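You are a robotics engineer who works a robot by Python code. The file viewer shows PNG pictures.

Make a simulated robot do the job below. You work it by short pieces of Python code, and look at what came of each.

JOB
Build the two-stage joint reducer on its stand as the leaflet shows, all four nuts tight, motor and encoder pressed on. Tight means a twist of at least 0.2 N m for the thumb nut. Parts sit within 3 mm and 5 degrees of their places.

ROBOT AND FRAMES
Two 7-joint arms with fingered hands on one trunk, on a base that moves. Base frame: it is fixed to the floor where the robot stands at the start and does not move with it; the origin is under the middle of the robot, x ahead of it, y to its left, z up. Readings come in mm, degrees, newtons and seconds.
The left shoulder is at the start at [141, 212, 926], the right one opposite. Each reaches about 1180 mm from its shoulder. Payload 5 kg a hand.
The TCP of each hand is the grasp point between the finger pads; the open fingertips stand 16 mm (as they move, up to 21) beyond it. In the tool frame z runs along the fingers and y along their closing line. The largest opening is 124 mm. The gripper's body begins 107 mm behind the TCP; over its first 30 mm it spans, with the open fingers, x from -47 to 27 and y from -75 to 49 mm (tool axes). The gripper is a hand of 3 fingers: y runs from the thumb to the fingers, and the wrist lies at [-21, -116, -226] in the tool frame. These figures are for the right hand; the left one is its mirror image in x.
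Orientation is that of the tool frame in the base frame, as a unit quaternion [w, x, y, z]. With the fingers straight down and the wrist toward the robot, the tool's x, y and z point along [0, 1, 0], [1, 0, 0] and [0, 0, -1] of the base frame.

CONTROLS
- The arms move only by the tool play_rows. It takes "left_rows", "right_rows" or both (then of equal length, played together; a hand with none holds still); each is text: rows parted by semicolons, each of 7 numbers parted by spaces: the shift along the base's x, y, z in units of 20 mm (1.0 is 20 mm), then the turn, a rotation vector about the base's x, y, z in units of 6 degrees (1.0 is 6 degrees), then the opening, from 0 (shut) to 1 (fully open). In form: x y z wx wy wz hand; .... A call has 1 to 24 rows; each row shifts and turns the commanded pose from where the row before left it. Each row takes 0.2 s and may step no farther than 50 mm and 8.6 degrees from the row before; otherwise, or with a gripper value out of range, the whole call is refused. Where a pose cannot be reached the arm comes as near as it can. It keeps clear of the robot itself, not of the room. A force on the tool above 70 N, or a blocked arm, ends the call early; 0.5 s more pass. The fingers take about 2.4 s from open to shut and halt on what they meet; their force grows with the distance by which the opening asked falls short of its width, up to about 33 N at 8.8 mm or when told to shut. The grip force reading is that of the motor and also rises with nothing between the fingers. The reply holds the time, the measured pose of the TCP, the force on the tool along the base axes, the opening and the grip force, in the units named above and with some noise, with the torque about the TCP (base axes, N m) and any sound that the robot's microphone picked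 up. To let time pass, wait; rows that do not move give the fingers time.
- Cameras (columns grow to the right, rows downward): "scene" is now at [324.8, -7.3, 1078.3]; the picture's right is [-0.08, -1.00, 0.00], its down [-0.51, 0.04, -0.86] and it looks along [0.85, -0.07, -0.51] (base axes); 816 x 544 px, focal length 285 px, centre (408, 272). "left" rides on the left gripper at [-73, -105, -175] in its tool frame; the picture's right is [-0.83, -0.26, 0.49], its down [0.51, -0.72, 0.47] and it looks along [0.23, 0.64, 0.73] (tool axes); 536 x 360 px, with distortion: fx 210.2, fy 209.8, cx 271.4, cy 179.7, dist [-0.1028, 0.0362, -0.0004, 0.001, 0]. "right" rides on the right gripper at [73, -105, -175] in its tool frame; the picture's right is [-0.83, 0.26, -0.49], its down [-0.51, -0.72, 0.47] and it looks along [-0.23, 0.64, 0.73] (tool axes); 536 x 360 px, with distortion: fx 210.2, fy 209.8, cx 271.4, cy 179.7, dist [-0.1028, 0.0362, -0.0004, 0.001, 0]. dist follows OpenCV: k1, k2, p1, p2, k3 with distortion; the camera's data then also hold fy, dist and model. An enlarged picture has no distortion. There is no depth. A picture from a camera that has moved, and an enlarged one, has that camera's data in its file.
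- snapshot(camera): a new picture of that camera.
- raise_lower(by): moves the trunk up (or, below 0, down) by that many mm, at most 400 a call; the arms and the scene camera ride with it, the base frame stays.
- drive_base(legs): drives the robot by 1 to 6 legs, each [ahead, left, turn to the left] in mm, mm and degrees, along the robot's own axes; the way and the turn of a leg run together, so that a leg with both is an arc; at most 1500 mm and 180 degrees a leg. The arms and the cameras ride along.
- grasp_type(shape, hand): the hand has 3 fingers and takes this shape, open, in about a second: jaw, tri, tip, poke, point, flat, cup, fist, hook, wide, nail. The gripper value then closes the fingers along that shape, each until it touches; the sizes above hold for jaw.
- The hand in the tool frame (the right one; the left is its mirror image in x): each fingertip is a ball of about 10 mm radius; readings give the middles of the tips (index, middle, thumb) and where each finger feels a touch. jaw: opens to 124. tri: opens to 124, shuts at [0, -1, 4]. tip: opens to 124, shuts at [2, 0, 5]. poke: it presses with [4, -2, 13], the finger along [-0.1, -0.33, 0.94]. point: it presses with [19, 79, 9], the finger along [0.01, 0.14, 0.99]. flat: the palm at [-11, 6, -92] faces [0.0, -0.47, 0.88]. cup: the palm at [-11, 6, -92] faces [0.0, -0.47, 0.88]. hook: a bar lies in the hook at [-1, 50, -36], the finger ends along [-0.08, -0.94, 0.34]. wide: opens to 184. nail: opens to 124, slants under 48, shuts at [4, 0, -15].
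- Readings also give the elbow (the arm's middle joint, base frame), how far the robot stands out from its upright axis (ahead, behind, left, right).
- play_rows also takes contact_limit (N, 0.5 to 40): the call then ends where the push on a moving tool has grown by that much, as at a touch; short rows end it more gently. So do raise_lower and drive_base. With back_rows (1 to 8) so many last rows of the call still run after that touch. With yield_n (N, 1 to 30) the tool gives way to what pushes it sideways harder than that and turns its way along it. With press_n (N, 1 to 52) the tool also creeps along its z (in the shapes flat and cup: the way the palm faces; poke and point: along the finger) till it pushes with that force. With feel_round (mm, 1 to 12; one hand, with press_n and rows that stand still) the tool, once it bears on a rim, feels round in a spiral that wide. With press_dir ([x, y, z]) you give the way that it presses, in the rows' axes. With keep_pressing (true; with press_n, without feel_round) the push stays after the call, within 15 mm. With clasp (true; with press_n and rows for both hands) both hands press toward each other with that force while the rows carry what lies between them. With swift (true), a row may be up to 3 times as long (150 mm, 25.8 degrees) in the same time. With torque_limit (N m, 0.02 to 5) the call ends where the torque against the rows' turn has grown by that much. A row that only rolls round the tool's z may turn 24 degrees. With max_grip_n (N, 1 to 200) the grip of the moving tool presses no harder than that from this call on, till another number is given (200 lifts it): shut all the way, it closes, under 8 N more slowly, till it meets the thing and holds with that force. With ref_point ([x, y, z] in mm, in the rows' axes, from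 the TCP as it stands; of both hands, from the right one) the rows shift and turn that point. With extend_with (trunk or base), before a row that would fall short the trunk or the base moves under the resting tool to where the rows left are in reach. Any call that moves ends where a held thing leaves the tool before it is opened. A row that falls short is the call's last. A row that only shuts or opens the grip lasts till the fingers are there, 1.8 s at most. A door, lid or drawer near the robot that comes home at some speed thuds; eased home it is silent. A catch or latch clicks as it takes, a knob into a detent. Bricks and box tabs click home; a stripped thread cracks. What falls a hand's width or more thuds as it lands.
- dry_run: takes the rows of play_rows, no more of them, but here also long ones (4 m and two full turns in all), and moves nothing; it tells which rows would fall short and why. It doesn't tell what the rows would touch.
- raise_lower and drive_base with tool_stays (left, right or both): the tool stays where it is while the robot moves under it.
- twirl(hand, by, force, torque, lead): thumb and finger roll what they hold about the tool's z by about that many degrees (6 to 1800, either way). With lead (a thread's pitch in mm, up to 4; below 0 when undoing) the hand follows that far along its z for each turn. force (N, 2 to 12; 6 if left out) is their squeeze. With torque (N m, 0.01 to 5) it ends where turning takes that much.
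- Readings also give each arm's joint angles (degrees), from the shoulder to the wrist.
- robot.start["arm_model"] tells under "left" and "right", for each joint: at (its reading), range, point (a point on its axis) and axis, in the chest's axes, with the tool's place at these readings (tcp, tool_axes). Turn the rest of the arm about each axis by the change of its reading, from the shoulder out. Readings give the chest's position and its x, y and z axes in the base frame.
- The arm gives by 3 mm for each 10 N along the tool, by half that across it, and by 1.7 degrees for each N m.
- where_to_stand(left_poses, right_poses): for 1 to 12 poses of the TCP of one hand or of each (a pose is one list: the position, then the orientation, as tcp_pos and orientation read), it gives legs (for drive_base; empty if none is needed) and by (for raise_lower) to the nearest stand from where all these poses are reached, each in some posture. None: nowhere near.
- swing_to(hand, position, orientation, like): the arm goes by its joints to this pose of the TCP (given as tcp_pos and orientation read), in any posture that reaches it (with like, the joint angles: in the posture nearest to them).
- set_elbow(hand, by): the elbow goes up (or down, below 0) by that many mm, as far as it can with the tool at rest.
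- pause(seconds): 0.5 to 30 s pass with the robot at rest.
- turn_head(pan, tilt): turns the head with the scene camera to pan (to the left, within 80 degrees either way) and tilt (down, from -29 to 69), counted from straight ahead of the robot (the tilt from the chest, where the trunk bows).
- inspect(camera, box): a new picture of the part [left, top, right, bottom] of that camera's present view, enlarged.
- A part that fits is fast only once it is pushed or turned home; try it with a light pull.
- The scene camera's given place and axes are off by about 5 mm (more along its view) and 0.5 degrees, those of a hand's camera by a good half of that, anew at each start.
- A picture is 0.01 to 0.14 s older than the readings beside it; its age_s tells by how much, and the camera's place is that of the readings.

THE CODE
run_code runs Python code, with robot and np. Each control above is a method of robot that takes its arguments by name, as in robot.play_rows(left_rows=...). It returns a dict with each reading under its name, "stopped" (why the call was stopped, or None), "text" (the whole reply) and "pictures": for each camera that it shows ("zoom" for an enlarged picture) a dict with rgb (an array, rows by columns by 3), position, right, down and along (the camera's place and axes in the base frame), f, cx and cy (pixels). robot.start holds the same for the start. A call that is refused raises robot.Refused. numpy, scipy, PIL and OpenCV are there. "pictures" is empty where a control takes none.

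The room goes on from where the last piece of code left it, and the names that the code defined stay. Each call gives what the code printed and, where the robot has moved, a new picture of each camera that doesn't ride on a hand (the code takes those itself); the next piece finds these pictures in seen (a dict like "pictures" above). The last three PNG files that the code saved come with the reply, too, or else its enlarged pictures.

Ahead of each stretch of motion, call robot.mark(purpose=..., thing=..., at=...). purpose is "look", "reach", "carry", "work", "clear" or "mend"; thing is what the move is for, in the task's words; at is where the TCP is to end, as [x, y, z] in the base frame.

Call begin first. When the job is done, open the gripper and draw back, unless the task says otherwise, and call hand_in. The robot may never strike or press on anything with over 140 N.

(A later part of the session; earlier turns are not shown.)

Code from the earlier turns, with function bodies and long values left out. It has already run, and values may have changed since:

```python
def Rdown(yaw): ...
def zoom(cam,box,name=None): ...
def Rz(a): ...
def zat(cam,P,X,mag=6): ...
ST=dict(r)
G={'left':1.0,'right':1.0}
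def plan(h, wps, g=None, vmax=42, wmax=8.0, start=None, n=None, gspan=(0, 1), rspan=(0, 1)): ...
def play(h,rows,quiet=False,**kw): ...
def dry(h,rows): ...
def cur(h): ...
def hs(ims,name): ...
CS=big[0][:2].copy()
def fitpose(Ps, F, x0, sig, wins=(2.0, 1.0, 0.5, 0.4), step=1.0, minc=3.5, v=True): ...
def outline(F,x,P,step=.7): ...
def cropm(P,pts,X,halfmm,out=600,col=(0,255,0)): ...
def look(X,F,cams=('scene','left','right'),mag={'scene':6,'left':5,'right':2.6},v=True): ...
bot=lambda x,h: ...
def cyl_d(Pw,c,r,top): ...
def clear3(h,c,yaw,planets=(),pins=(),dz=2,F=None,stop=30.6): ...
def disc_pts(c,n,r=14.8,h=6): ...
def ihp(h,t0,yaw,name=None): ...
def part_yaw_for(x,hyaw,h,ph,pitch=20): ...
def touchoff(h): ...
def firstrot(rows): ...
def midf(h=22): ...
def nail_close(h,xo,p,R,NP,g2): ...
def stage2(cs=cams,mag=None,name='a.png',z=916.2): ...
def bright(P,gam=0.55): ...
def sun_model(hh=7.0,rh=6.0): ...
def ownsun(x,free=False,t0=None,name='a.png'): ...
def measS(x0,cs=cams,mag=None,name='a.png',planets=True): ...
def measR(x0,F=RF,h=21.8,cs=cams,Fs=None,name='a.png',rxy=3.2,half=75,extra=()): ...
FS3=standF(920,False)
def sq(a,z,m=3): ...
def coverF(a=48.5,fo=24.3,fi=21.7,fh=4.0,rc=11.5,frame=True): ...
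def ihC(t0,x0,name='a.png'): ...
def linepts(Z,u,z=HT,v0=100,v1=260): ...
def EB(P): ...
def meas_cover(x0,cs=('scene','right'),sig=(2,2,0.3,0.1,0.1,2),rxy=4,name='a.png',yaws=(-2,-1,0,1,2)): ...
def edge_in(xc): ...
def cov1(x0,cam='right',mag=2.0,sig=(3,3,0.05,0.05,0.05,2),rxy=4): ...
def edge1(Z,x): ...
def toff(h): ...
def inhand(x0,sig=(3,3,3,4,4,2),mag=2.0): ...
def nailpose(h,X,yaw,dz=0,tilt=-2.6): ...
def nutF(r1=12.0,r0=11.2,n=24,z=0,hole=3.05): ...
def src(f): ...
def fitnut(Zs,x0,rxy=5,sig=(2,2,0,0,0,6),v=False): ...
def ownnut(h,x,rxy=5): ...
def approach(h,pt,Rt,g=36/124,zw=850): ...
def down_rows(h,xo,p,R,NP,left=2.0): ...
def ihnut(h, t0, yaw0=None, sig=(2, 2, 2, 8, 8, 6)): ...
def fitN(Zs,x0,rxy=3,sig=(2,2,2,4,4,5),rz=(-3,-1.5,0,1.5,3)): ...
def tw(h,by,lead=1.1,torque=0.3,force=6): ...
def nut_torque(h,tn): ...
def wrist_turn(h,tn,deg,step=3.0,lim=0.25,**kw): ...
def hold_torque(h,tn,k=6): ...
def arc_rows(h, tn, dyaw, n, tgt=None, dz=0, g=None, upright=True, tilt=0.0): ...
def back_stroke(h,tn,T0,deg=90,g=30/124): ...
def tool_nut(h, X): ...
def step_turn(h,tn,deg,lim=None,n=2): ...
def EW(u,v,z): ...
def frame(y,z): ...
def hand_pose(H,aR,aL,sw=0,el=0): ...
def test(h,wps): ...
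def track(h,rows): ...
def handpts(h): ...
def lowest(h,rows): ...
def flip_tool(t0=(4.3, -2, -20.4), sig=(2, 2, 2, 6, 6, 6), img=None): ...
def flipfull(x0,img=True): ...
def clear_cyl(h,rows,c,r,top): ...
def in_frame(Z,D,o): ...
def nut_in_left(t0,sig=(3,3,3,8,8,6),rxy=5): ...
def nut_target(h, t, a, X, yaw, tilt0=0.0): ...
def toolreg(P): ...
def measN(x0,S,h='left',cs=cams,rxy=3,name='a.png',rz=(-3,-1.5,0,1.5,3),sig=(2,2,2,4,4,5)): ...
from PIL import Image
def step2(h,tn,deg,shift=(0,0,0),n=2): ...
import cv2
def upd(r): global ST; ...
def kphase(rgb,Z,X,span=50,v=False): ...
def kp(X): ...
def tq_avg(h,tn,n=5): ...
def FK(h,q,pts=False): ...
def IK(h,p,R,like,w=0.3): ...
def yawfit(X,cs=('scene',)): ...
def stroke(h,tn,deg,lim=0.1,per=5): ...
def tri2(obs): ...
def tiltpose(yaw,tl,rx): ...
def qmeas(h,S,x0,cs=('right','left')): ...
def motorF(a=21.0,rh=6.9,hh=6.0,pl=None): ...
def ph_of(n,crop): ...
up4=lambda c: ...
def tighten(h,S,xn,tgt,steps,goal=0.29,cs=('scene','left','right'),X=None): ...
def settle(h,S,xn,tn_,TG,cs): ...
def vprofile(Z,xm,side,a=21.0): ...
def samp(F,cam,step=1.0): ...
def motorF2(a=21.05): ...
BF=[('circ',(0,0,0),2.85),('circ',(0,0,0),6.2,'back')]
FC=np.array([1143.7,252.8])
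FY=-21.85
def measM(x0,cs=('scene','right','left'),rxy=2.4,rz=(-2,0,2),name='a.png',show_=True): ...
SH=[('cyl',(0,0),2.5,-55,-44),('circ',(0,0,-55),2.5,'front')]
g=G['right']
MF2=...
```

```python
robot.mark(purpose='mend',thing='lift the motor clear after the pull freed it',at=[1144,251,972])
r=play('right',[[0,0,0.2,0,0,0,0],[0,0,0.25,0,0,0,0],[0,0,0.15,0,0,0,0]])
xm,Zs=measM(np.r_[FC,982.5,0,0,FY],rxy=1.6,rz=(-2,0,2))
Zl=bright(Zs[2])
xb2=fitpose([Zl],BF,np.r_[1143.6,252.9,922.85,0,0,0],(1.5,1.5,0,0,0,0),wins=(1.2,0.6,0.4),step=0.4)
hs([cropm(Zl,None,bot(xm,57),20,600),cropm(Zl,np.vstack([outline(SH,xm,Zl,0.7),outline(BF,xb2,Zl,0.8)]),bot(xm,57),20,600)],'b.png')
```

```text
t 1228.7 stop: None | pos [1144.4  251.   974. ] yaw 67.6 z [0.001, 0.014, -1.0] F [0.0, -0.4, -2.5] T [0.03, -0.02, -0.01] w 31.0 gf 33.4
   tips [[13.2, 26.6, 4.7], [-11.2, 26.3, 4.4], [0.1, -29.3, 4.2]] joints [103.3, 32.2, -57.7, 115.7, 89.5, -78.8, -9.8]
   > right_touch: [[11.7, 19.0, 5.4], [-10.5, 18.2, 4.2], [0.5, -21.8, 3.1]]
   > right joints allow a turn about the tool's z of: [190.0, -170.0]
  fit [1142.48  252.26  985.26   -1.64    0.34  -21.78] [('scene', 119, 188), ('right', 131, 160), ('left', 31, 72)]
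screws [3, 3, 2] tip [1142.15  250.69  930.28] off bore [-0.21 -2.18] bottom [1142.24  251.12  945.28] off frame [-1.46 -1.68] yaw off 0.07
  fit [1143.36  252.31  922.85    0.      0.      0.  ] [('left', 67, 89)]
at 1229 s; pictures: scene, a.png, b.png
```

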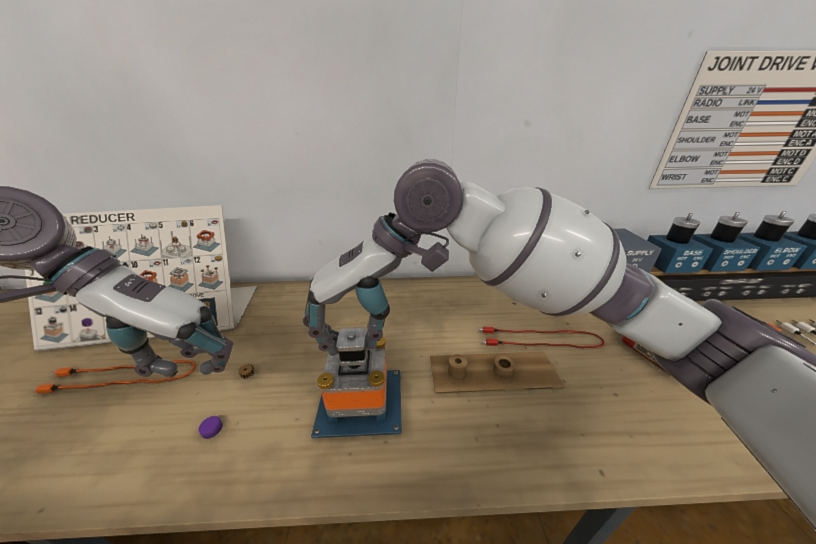

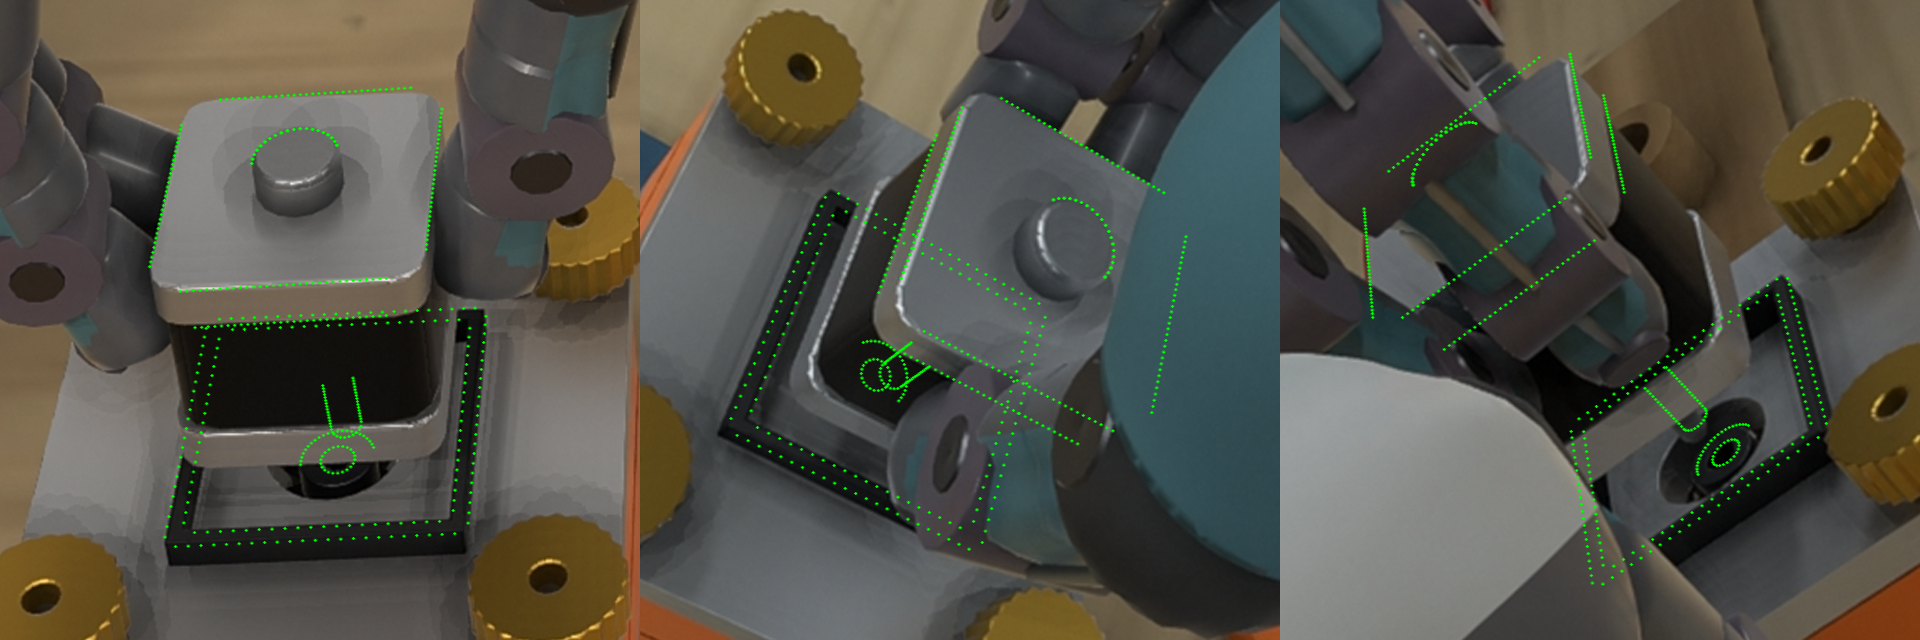

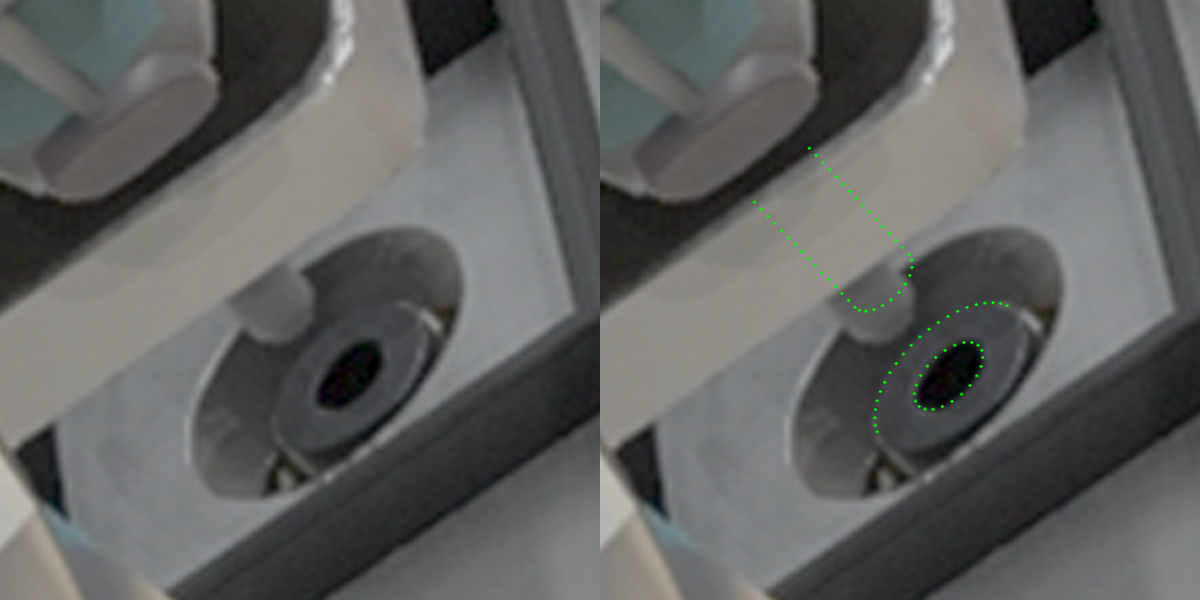

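```python
MFtop=MF2; MF2=motorF2(); xb=xb2.copy(); BORE=np.array([1143.4,252.5])
xm,Zs=measM(np.r_[1142.9,252.6,984.0,-0.3,0,FY],rxy=0.8,rz=(-1,-0.5,0,0.5,1))
Zl=bright(Zs[2])
hs([cropm(Zl,np.vstack([outline(SH,xm,Zl,0.7),outline(BF,xb2,Zl,0.8)]),bot(xm,57),20,600)],'b.png')
```

```text
fit [1143.1   252.09  984.66    0.22   -0.25  -22.44] [('scene', 134, 222), ('right', 64, 168), ('left', 93, 159)]
screws [3, 3, 2] tip [1143.34  252.3   929.66] off bore [-0.06 -0.2 ] bottom [1143.27  252.24  944.66] off frame [-0.43 -0.56] yaw off -0.59
at 1229 s; pictures: a.png, b.png
```

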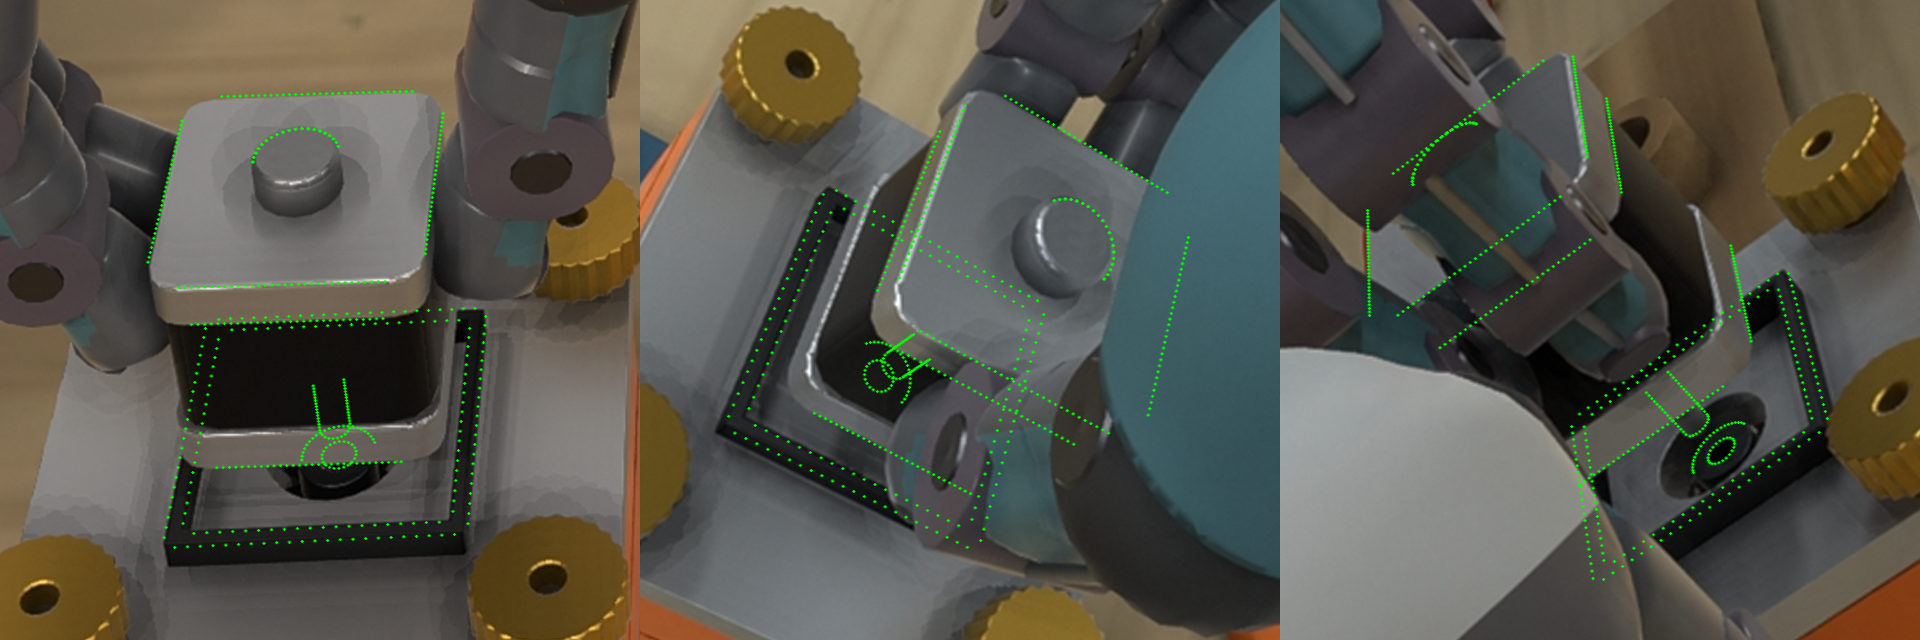

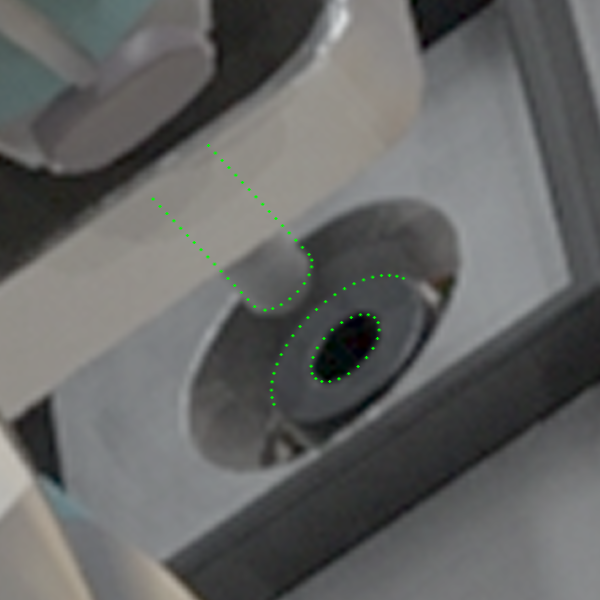

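```python
robot.mark(purpose='work',thing='press the motor on',at=[1144,251.5,953])
r=play('right',[[0.1/20,0.2/20,-3/20,0,0,0.3/6,0],[0,0,-3/20,0,0,0,0],[0,0,-3/20,0,0,0,0],[0.2/20,0.2/20,-3/20,0,0,0,0]],contact_limit=3.5)
xm,Zs=measM(np.r_[FC,972.5,0,0,FY],rxy=0.8,rz=(-1.5,-0.7,0,0.7,1.5))
off=bot(xm,40)[:2]-FC
if not r['stopped'] and np.linalg.norm(off)<1.6:
    r=play('right',[[-off[0]*0.7/20,-off[1]*0.7/20,-0.3/20,0,0,0,0],[0,0,-1.7/20,0,0,0,0],[0,0,-2/20,0,0,0,0],[0,0,-2/20,0,0,0,0],[0,0,-2/20,0,0,0,0]],contact_limit=4)
    MF2=MFtop
    xm,Zs=measM(np.r_[FC,966.2,0,0,FY],rxy=0.8,rz=(-1,0,1,3,4.5),name='b.png')
```

```text
t 1230.0 stop: None | pos [1144.2  251.9  960.6] yaw 67.9 z [-0.002, 0.013, -1.0] F [-0.5, -0.5, -1.9] T [0.02, -0.04, -0.01] w 31.0 gf 33.0
   tips [[13.2, 26.6, 4.7], [-11.2, 26.3, 4.4], [0.1, -29.3, 4.2]] joints [102.3, 32.4, -58.1, 115.9, 88.6, -78.2, -10.2]
   > right_touch: [[11.6, 18.8, 5.3], [-10.8, 19.2, 4.4], [0.7, -20.7, 3.4]]
   > right joints allow a turn about the tool's z of: [190.0, -170.0]
  fit [1142.94  252.72  972.43    0.26    0.    -21.67] [('scene', 122, 226), ('right', 127, 206), ('left', 90, 167)]
screws [3, 3, 2] tip [1142.93  252.97  917.43] off bore [-0.47  0.47] bottom [1142.94  252.91  932.43] off frame [-0.76  0.11] yaw off 0.18
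t 1231.3 stop: None | pos [1145.7  250.6  953.2] yaw 67.9 z [0.0, 0.012, -1.0] F [0.1, -1.4, 0.4] T [-0.06, 0.0, 0.07] w 32.2 gf 32.9
   tips [[12.5, 25.5, 4.9], [-11.2, 26.3, 4.4], [1.6, -28.8, 2.5]] joints [101.8, 32.5, -58.3, 115.9, 88.2, -77.9, -10.6]
   > right_touch: [[12.6, 19.1, 5.0], [-10.8, 18.8, 4.3], [1.1, -22.1, 3.2]]
   > right joints allow a turn about the tool's z of: [190.0, -170.0]
  fit [1143.42  252.41  966.39    0.6     0.72  -23.2 ] [('scene', 125, 190), ('right', 98, 158), ('left', 28, 112)]
screws [3, 3, 2] tip [1142.72  252.99  911.4 ] off bore [-0.68  0.49] bottom [1142.91  252.83  926.4 ] off frame [-0.79  0.03] yaw off -1.35
at 1231 s; pictures: scene, a.png, b.png
```

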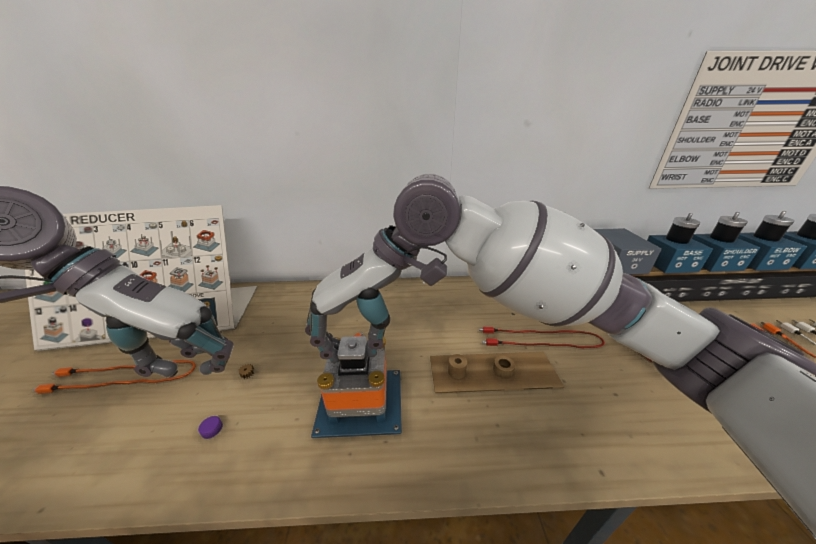

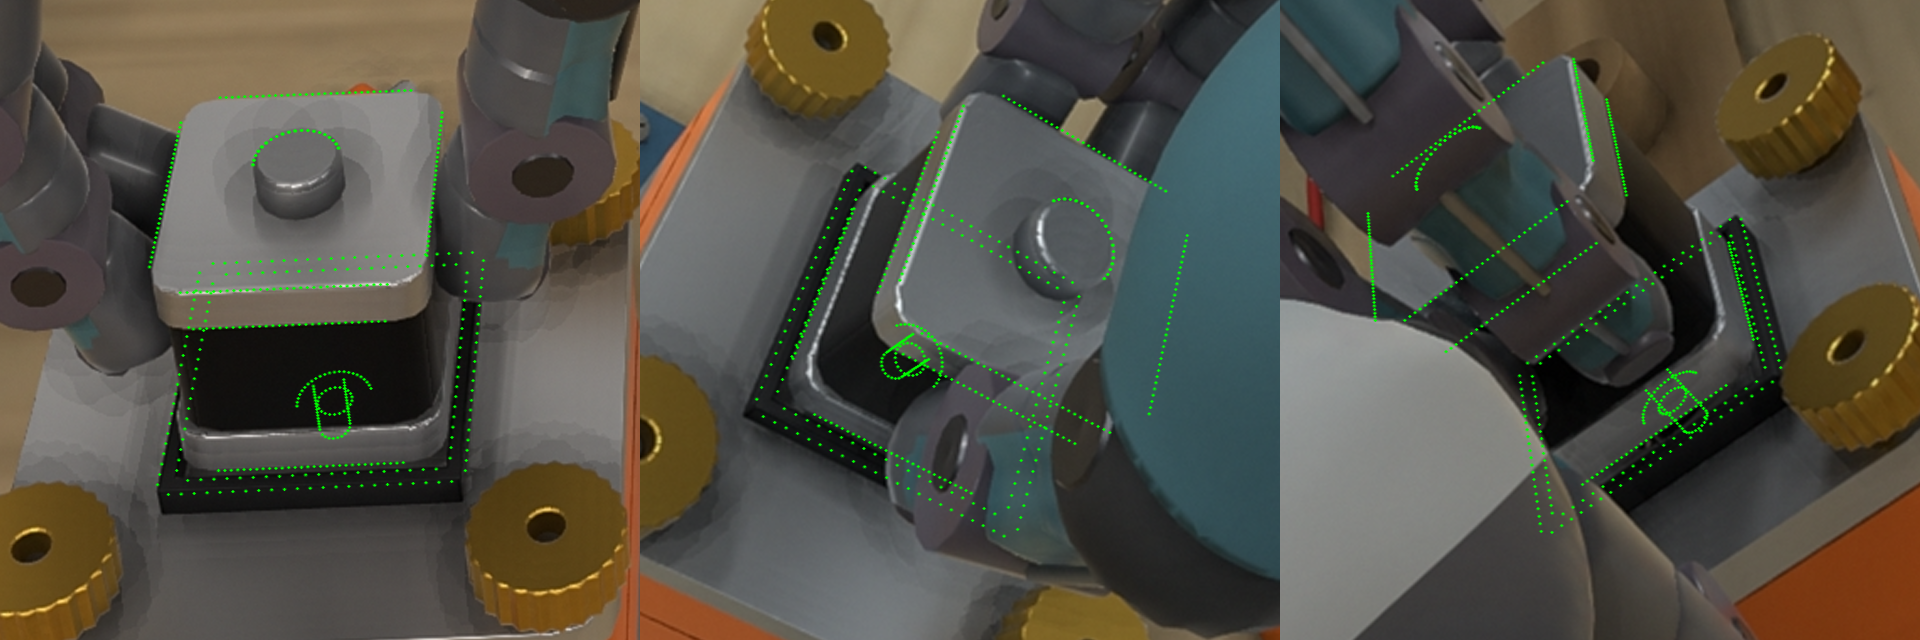

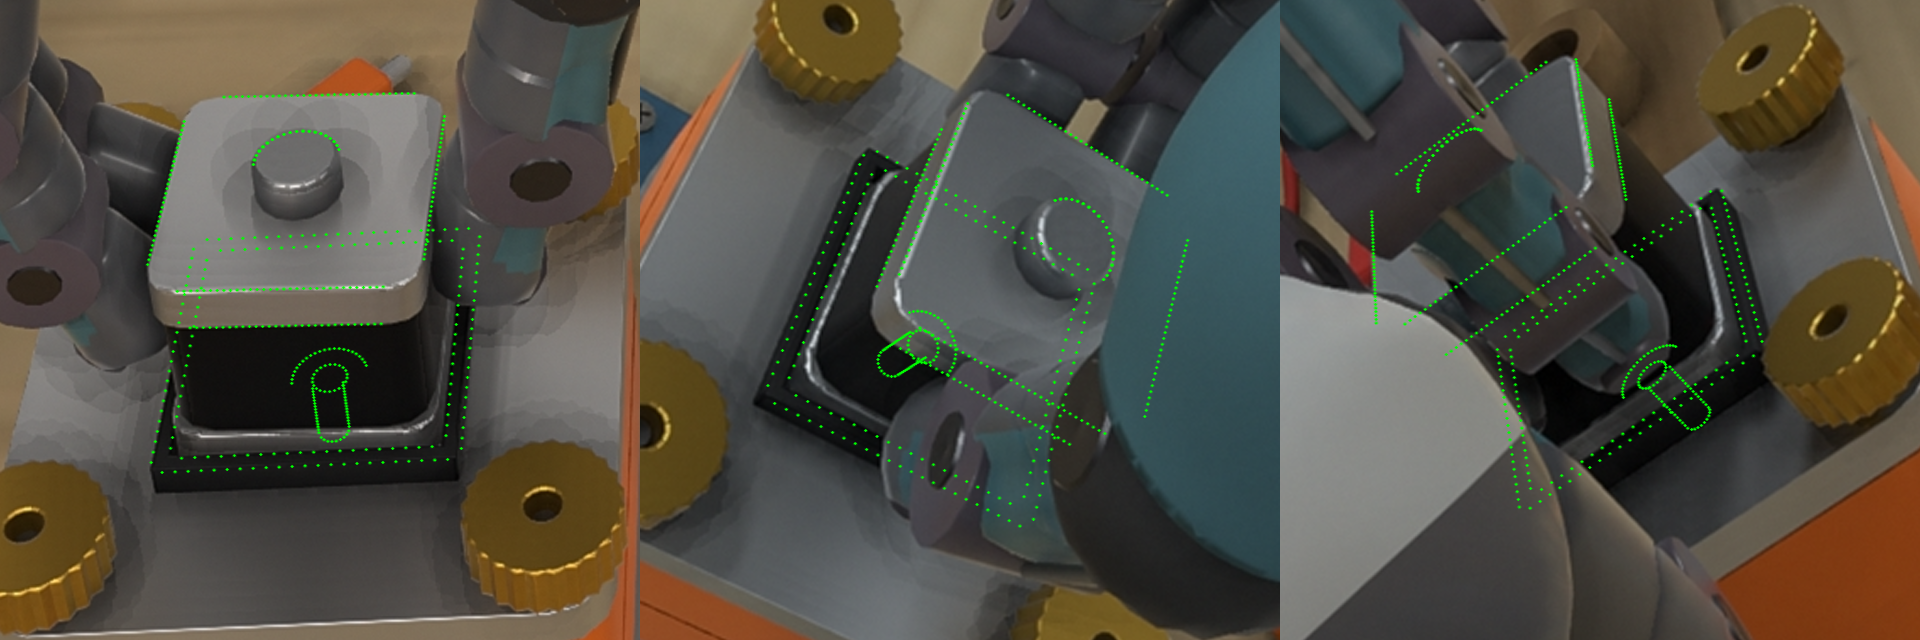

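```python
r=play('right',[[0,0,0,0,0,0,0]]*8,press_n=24)
r=upd(robot.pause(seconds=0.5)); print(ST['right_mean force'],ST['right_ft_torque'],ST['right_tcp_pos'])
xm,Zs=measM(np.r_[FC,965.5,0,0,FY],rxy=0.4,rz=(-0.7,0,0.7))
```

```text
>> heard : snap
t 1233.2 stop: None | pos [1144.7  251.7  952.9] yaw 68.3 z [0.009, 0.013, -1.0] F [-2.0, -3.5, 22.9] T [-0.11, 0.11, -0.06] w 33.4 gf 33.4
   tips [[11.0, 25.8, 4.4], [-13.0, 25.6, 4.0], [0.5, -28.7, 3.5]] joints [101.4, 32.5, -58.3, 115.9, 87.9, -77.7, -11.2]
   > left_mean force: [0.04, -0.14, -0.12]
   > right_mean force: [0.04, -1.29, 17.05]
   > right_touch: [[12.2, 19.5, 4.7], [-12.5, 19.6, 4.8], [0.9, -21.2, 3.8]]
   > right joints allow a turn about the tool's z of: [190.0, -170.0]
   > heard: snap
[-2.15, -2.85, 22.32] [-0.08, 0.08, -0.07] [1144.6, 251.7, 952.9]
  fit [1143.58  252.65  965.45    0.08    0.97  -23.18] [('scene', 118, 194), ('right', 109, 156), ('left', 20, 83)]
screws [3, 3, 2] tip [1142.64  252.73  910.46] off bore [-0.76  0.23] bottom [1142.9   252.71  925.46] off frame [-0.8  -0.09] yaw off -1.33
at 1234 s; pictures: scene, a.png
```

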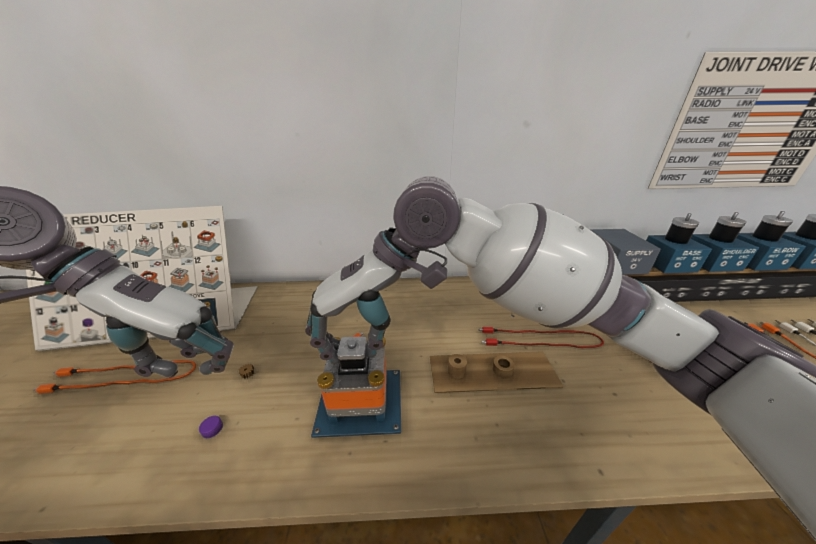

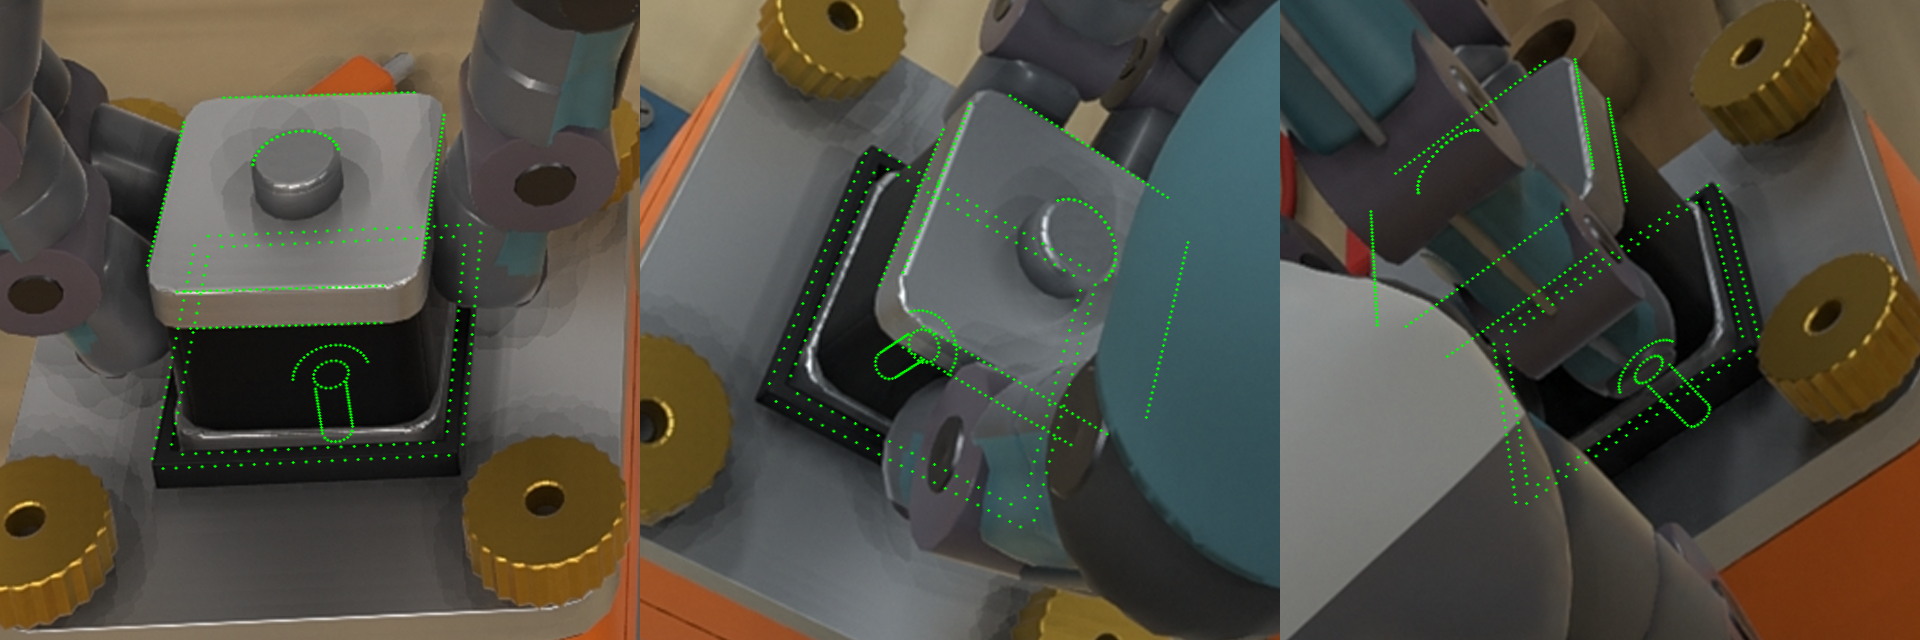

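```python
robot.mark(purpose='work',thing='try the motor with a light pull',at=[1144.5,251.5,954.5])
F=np.array(ST['right_mean force']); heard=[]
for i in range(8):
    dz=float(np.clip((F[2]+5.0)/3.3*0.55,0.35,3.5))
    r=play('right',[[F[0]*0.1/20,F[1]*0.1/20,dz/40,0,0,0,0],[0,0,dz/40,0,0,0,0]]+[[0,0,0,0,0,0,0]]*3,quiet=True)
    F=np.array(ST['right_mean force']); print(round(dz,2),F,ST['right_ft_force'],ST['right_ft_torque'],ST['right_tcp_pos'])
    if 'heard' in r: heard.append(r['heard']); break
    if F[2]<-4.3: break
xm,Zs=measM(xm,rxy=0.4,rz=(-0.7,0,0.7,1.5))
```

```text
3.5 [ 0.43 -1.3  14.37] [0.4, -0.4, 13.4] [-0.04, 0.07, -0.05] [1144.6, 251.6, 953.2]
3.23 [-1.96 -0.23  7.45] [-1.7, 0.2, 8.1] [0.0, 0.01, 0.0] [1144.7, 250.4, 953.0]
2.08 [-2.44  0.46  5.02] [-2.2, 0.1, 4.5] [0.0, 0.01, -0.05] [1144.8, 250.4, 953.0]
1.67 [-1.32 -2.79  1.68] [-1.2, -2.9, 2.0] [0.03, 0.03, -0.04] [1144.7, 250.7, 953.2]
1.11 [-0.23 -0.85  0.04] [-0.2, -0.5, 0.5] [0.03, 0.01, -0.02] [1144.7, 250.5, 953.3]
0.84 [ 0.52  2.58 -2.76] [0.1, 1.7, -3.0] [0.06, -0.03, -0.04] [1144.6, 250.3, 953.4]
0.37 [-0.32  0.69 -3.  ] [0.1, 0.6, -2.8] [0.06, 0.01, -0.04] [1144.7, 250.3, 953.4]
0.35 [-0.65  0.73 -4.6 ] [-1.3, 1.2, -4.9] [0.03, 0.0, -0.04] [1144.7, 250.4, 953.5]
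  fit [1143.51  252.68  965.49    0.17    0.87  -23.1 ] [('scene', 122, 189), ('right', 107, 155), ('left', 25, 101)]
screws [3, 3, 2] tip [1142.68  252.85  910.49] off bore [-0.72  0.35] bottom [1142.9   252.8   925.49] off frame [-0.8  0. ] yaw off -1.25
at 1243 s; pictures: scene, a.png
```

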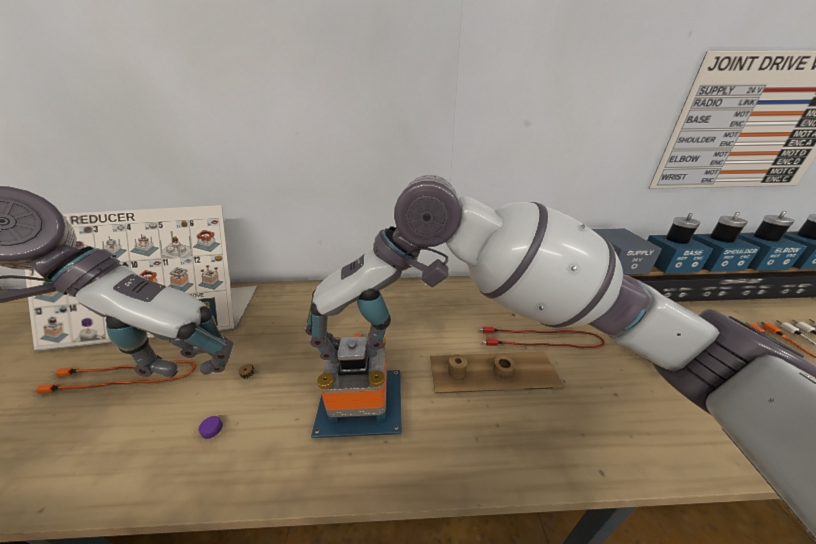

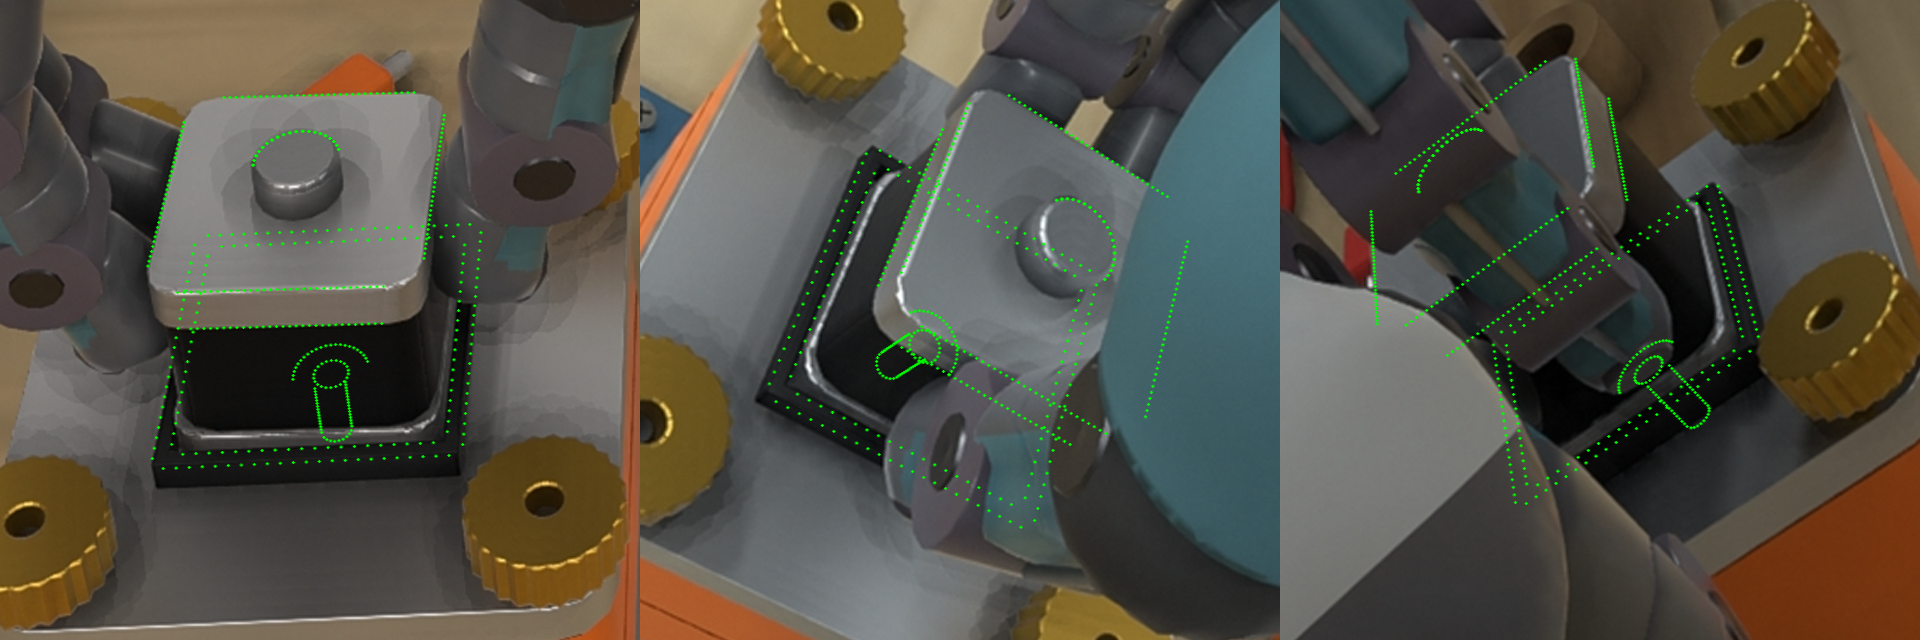

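```python
robot.mark(purpose='clear',thing='let go of the motor',at=[1092,10,950])
r=play('right',[[0,0,-1.6/20,0,0,0,0]],quiet=True)
r=play('right',[[0,0,0,0,0,0,58/124]],max_grip_n=200)
p,R=cur('right')
a=plan('right',[(p+[0,0,32],None),(p+[-6,-35,52],None),(np.array([1110,110,995]),None),(np.array([1092,10,950]),Rdown(68))])
print(lowest('right',a))
if ST['right_grip_width']>52 and dry('right',a):
    r=play('right',a)
xm,Zs=measM(xm,rxy=0.4,rz=(-0.7,0,0.7))
z=zoom('scene',[25,285,125,352]); Image.fromarray(z['rgb']).save('b.png')
```

```text
t 1244.4 stop: None | pos [1144.7  252.1  953.1] yaw 68.3 z [0.005, 0.013, -1.0] F [-0.2, -1.0, 0.2] T [0.01, 0.0, -0.01] w 58.0 gf 0.1
   tips [[11.7, 39.4, 5.3], [-11.5, 39.2, 4.5], [0.2, -40.6, 3.8]] joints [101.4, 32.4, -58.1, 116.0, 88.0, -78.0, -11.1]
   > left_mean force: [0.01, -0.14, 0.09]
   > right_mean force: [-0.38, 0.27, 0.35]
   > right joints allow a turn about the tool's z of: [190.0, -170.0]
[965, 987, 1007, 1007, 1004, 1000, 989, 973, 960, 956]
t 1246.8 stop: None | pos [1091.7    8.6  951.6] yaw 67.7 z [0.0, 0.002, -1.0] F [0.1, 0.4, -0.5] T [-0.01, -0.02, 0.01] w 57.9 gf 0.1
   tips [[13.5, 39.1, 5.1], [-11.5, 39.2, 4.5], [0.2, -40.6, 3.8]] joints [93.7, 55.8, -46.5, 113.2, 103.4, -82.3, -35.3]
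   > right joints allow a turn about the tool's z of: [200.0, -150.0]
  fit [1143.66  252.92  965.63    0.18    0.22  -22.94] [('scene', 94, 195), ('right', 50, 184), ('left', 112, 187)]
screws [3, 2, 2] tip [1143.44  253.1   910.63] off bore [0.04 0.6 ] bottom [1143.5   253.05  925.63] off frame [-0.2   0.25] yaw off -1.09
at 1247 s; pictures: scene, a.png, b.png
```

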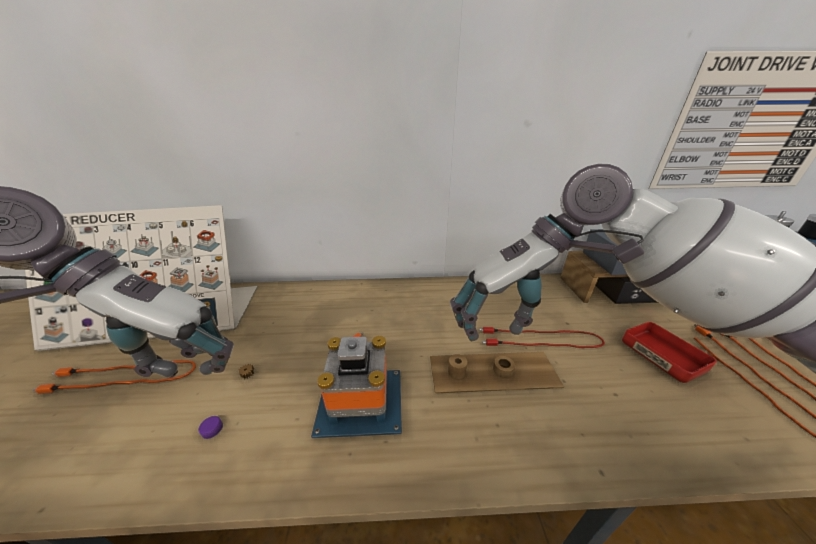

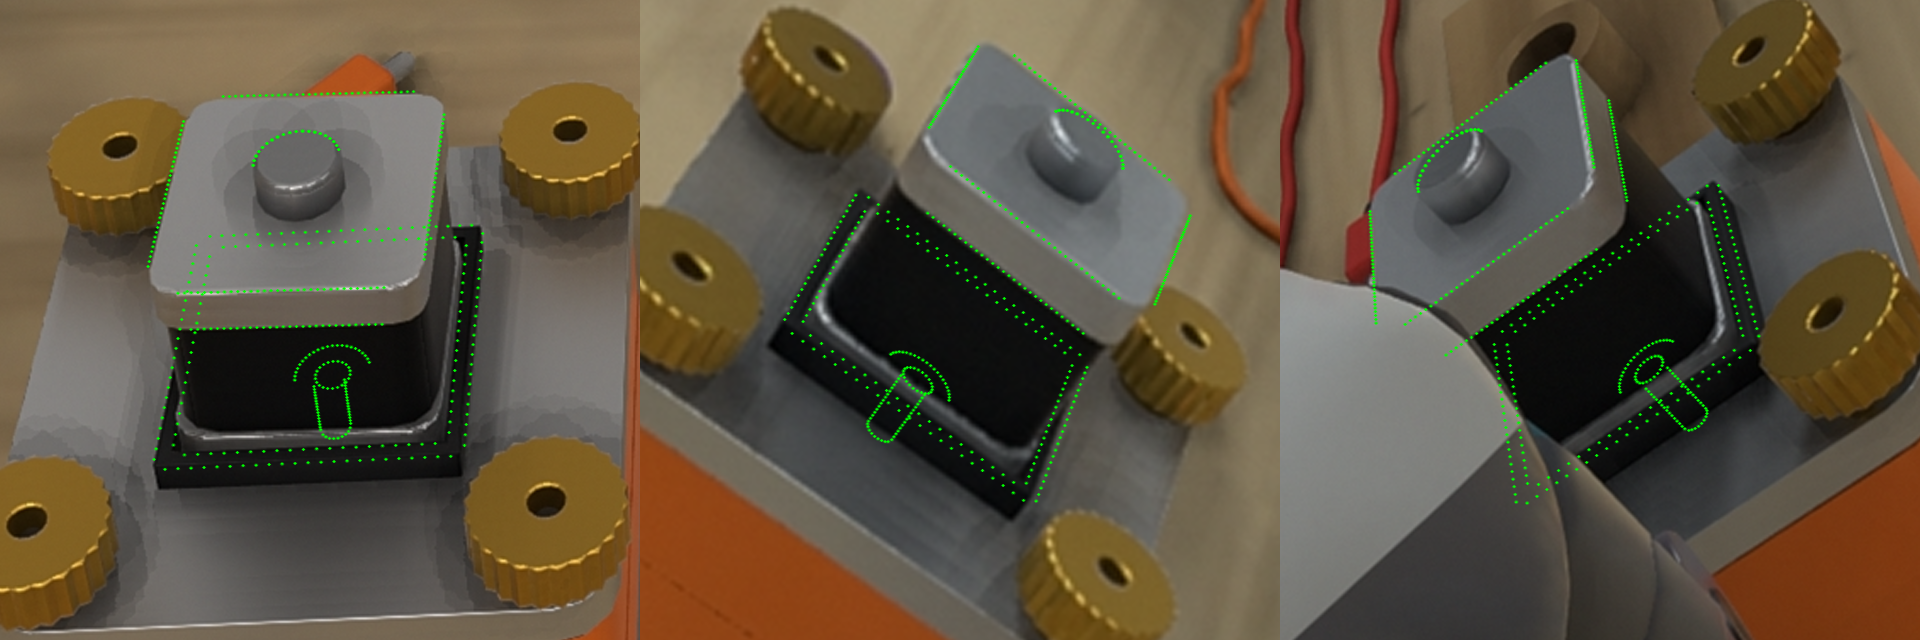

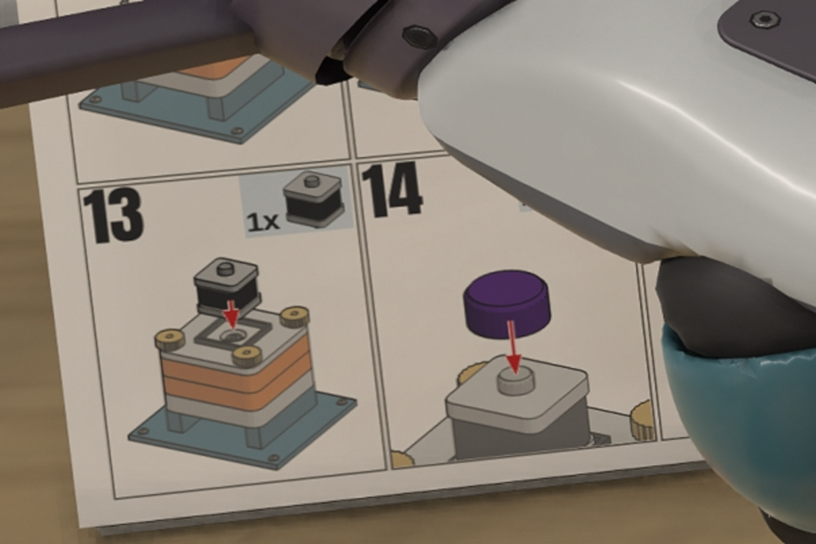

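```python
HUB=np.array([1143.55,252.8,965.55])
robot.mark(purpose='reach',thing='encoder',at=[1196,498,838])
r=upd(robot.grasp_type(shape='tri',hand='left')); G['left']=1.0
XE=np.array([1196,498,838.])
L=look(np.r_[CS[:2],915],FS3,cams=('scene','left'),mag={'scene':4,'left':2.0,'right':2.0},v=False)
Ze=[]
for c in ('scene','left'):
    z=zat(c,L[c+'0'],XE-[0,0,5],6); z['dc']=L[c+'0']['dc']; Ze.append(z)
hs([cropm(Z,None,XE-[0,0,5],28,700) for Z in Ze],'a.png')
def purple(Z):
    g=Z['rgb'].astype(float); return (g[...,2]-g[...,1])
def silfit(Zs_,x0,free=(0,1,2,5,6,7)):
    # fit the outline of a chamfered cylinder: x,y,ztop,rx,ry,r,H,chamfer
    from scipy.spatial import ConvexHull
    E=[]
    for Z in Zs_:
        m=purple(Z); m=cv2.GaussianBlur(m,(0,0),0.8)
        from skimage.measure import find_contours
        cs_=find_contours(m,-2); c=max(cs_,key=len); E.append(c[::2,::-1])
    return E
try:
    import skimage; print('skimage')
except Exception as e: print(e)
for Z in Ze: print(purple(Z)[Z['rgb'].shape[0]//2,::25].round())
```

```text
No module named 'skimage'
[-36. -36. -36. -37. -35. -35. -34. -35. -35. -36. -35. -36. -36. -30.  68.  68.  68.  69.  53.  29. -27. -31. -34. -34. -36. -37. -36. -35. -34.
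 -36. -36. -36. -36.]
[-14. -31. -31. -29. -30. -30. -30. -18.  69.  69.  69.  69.  70.  35. -23. -26. -28. -29. -27. -27. -28. -30.]
at 1248 s; pictures: scene, a.png
```

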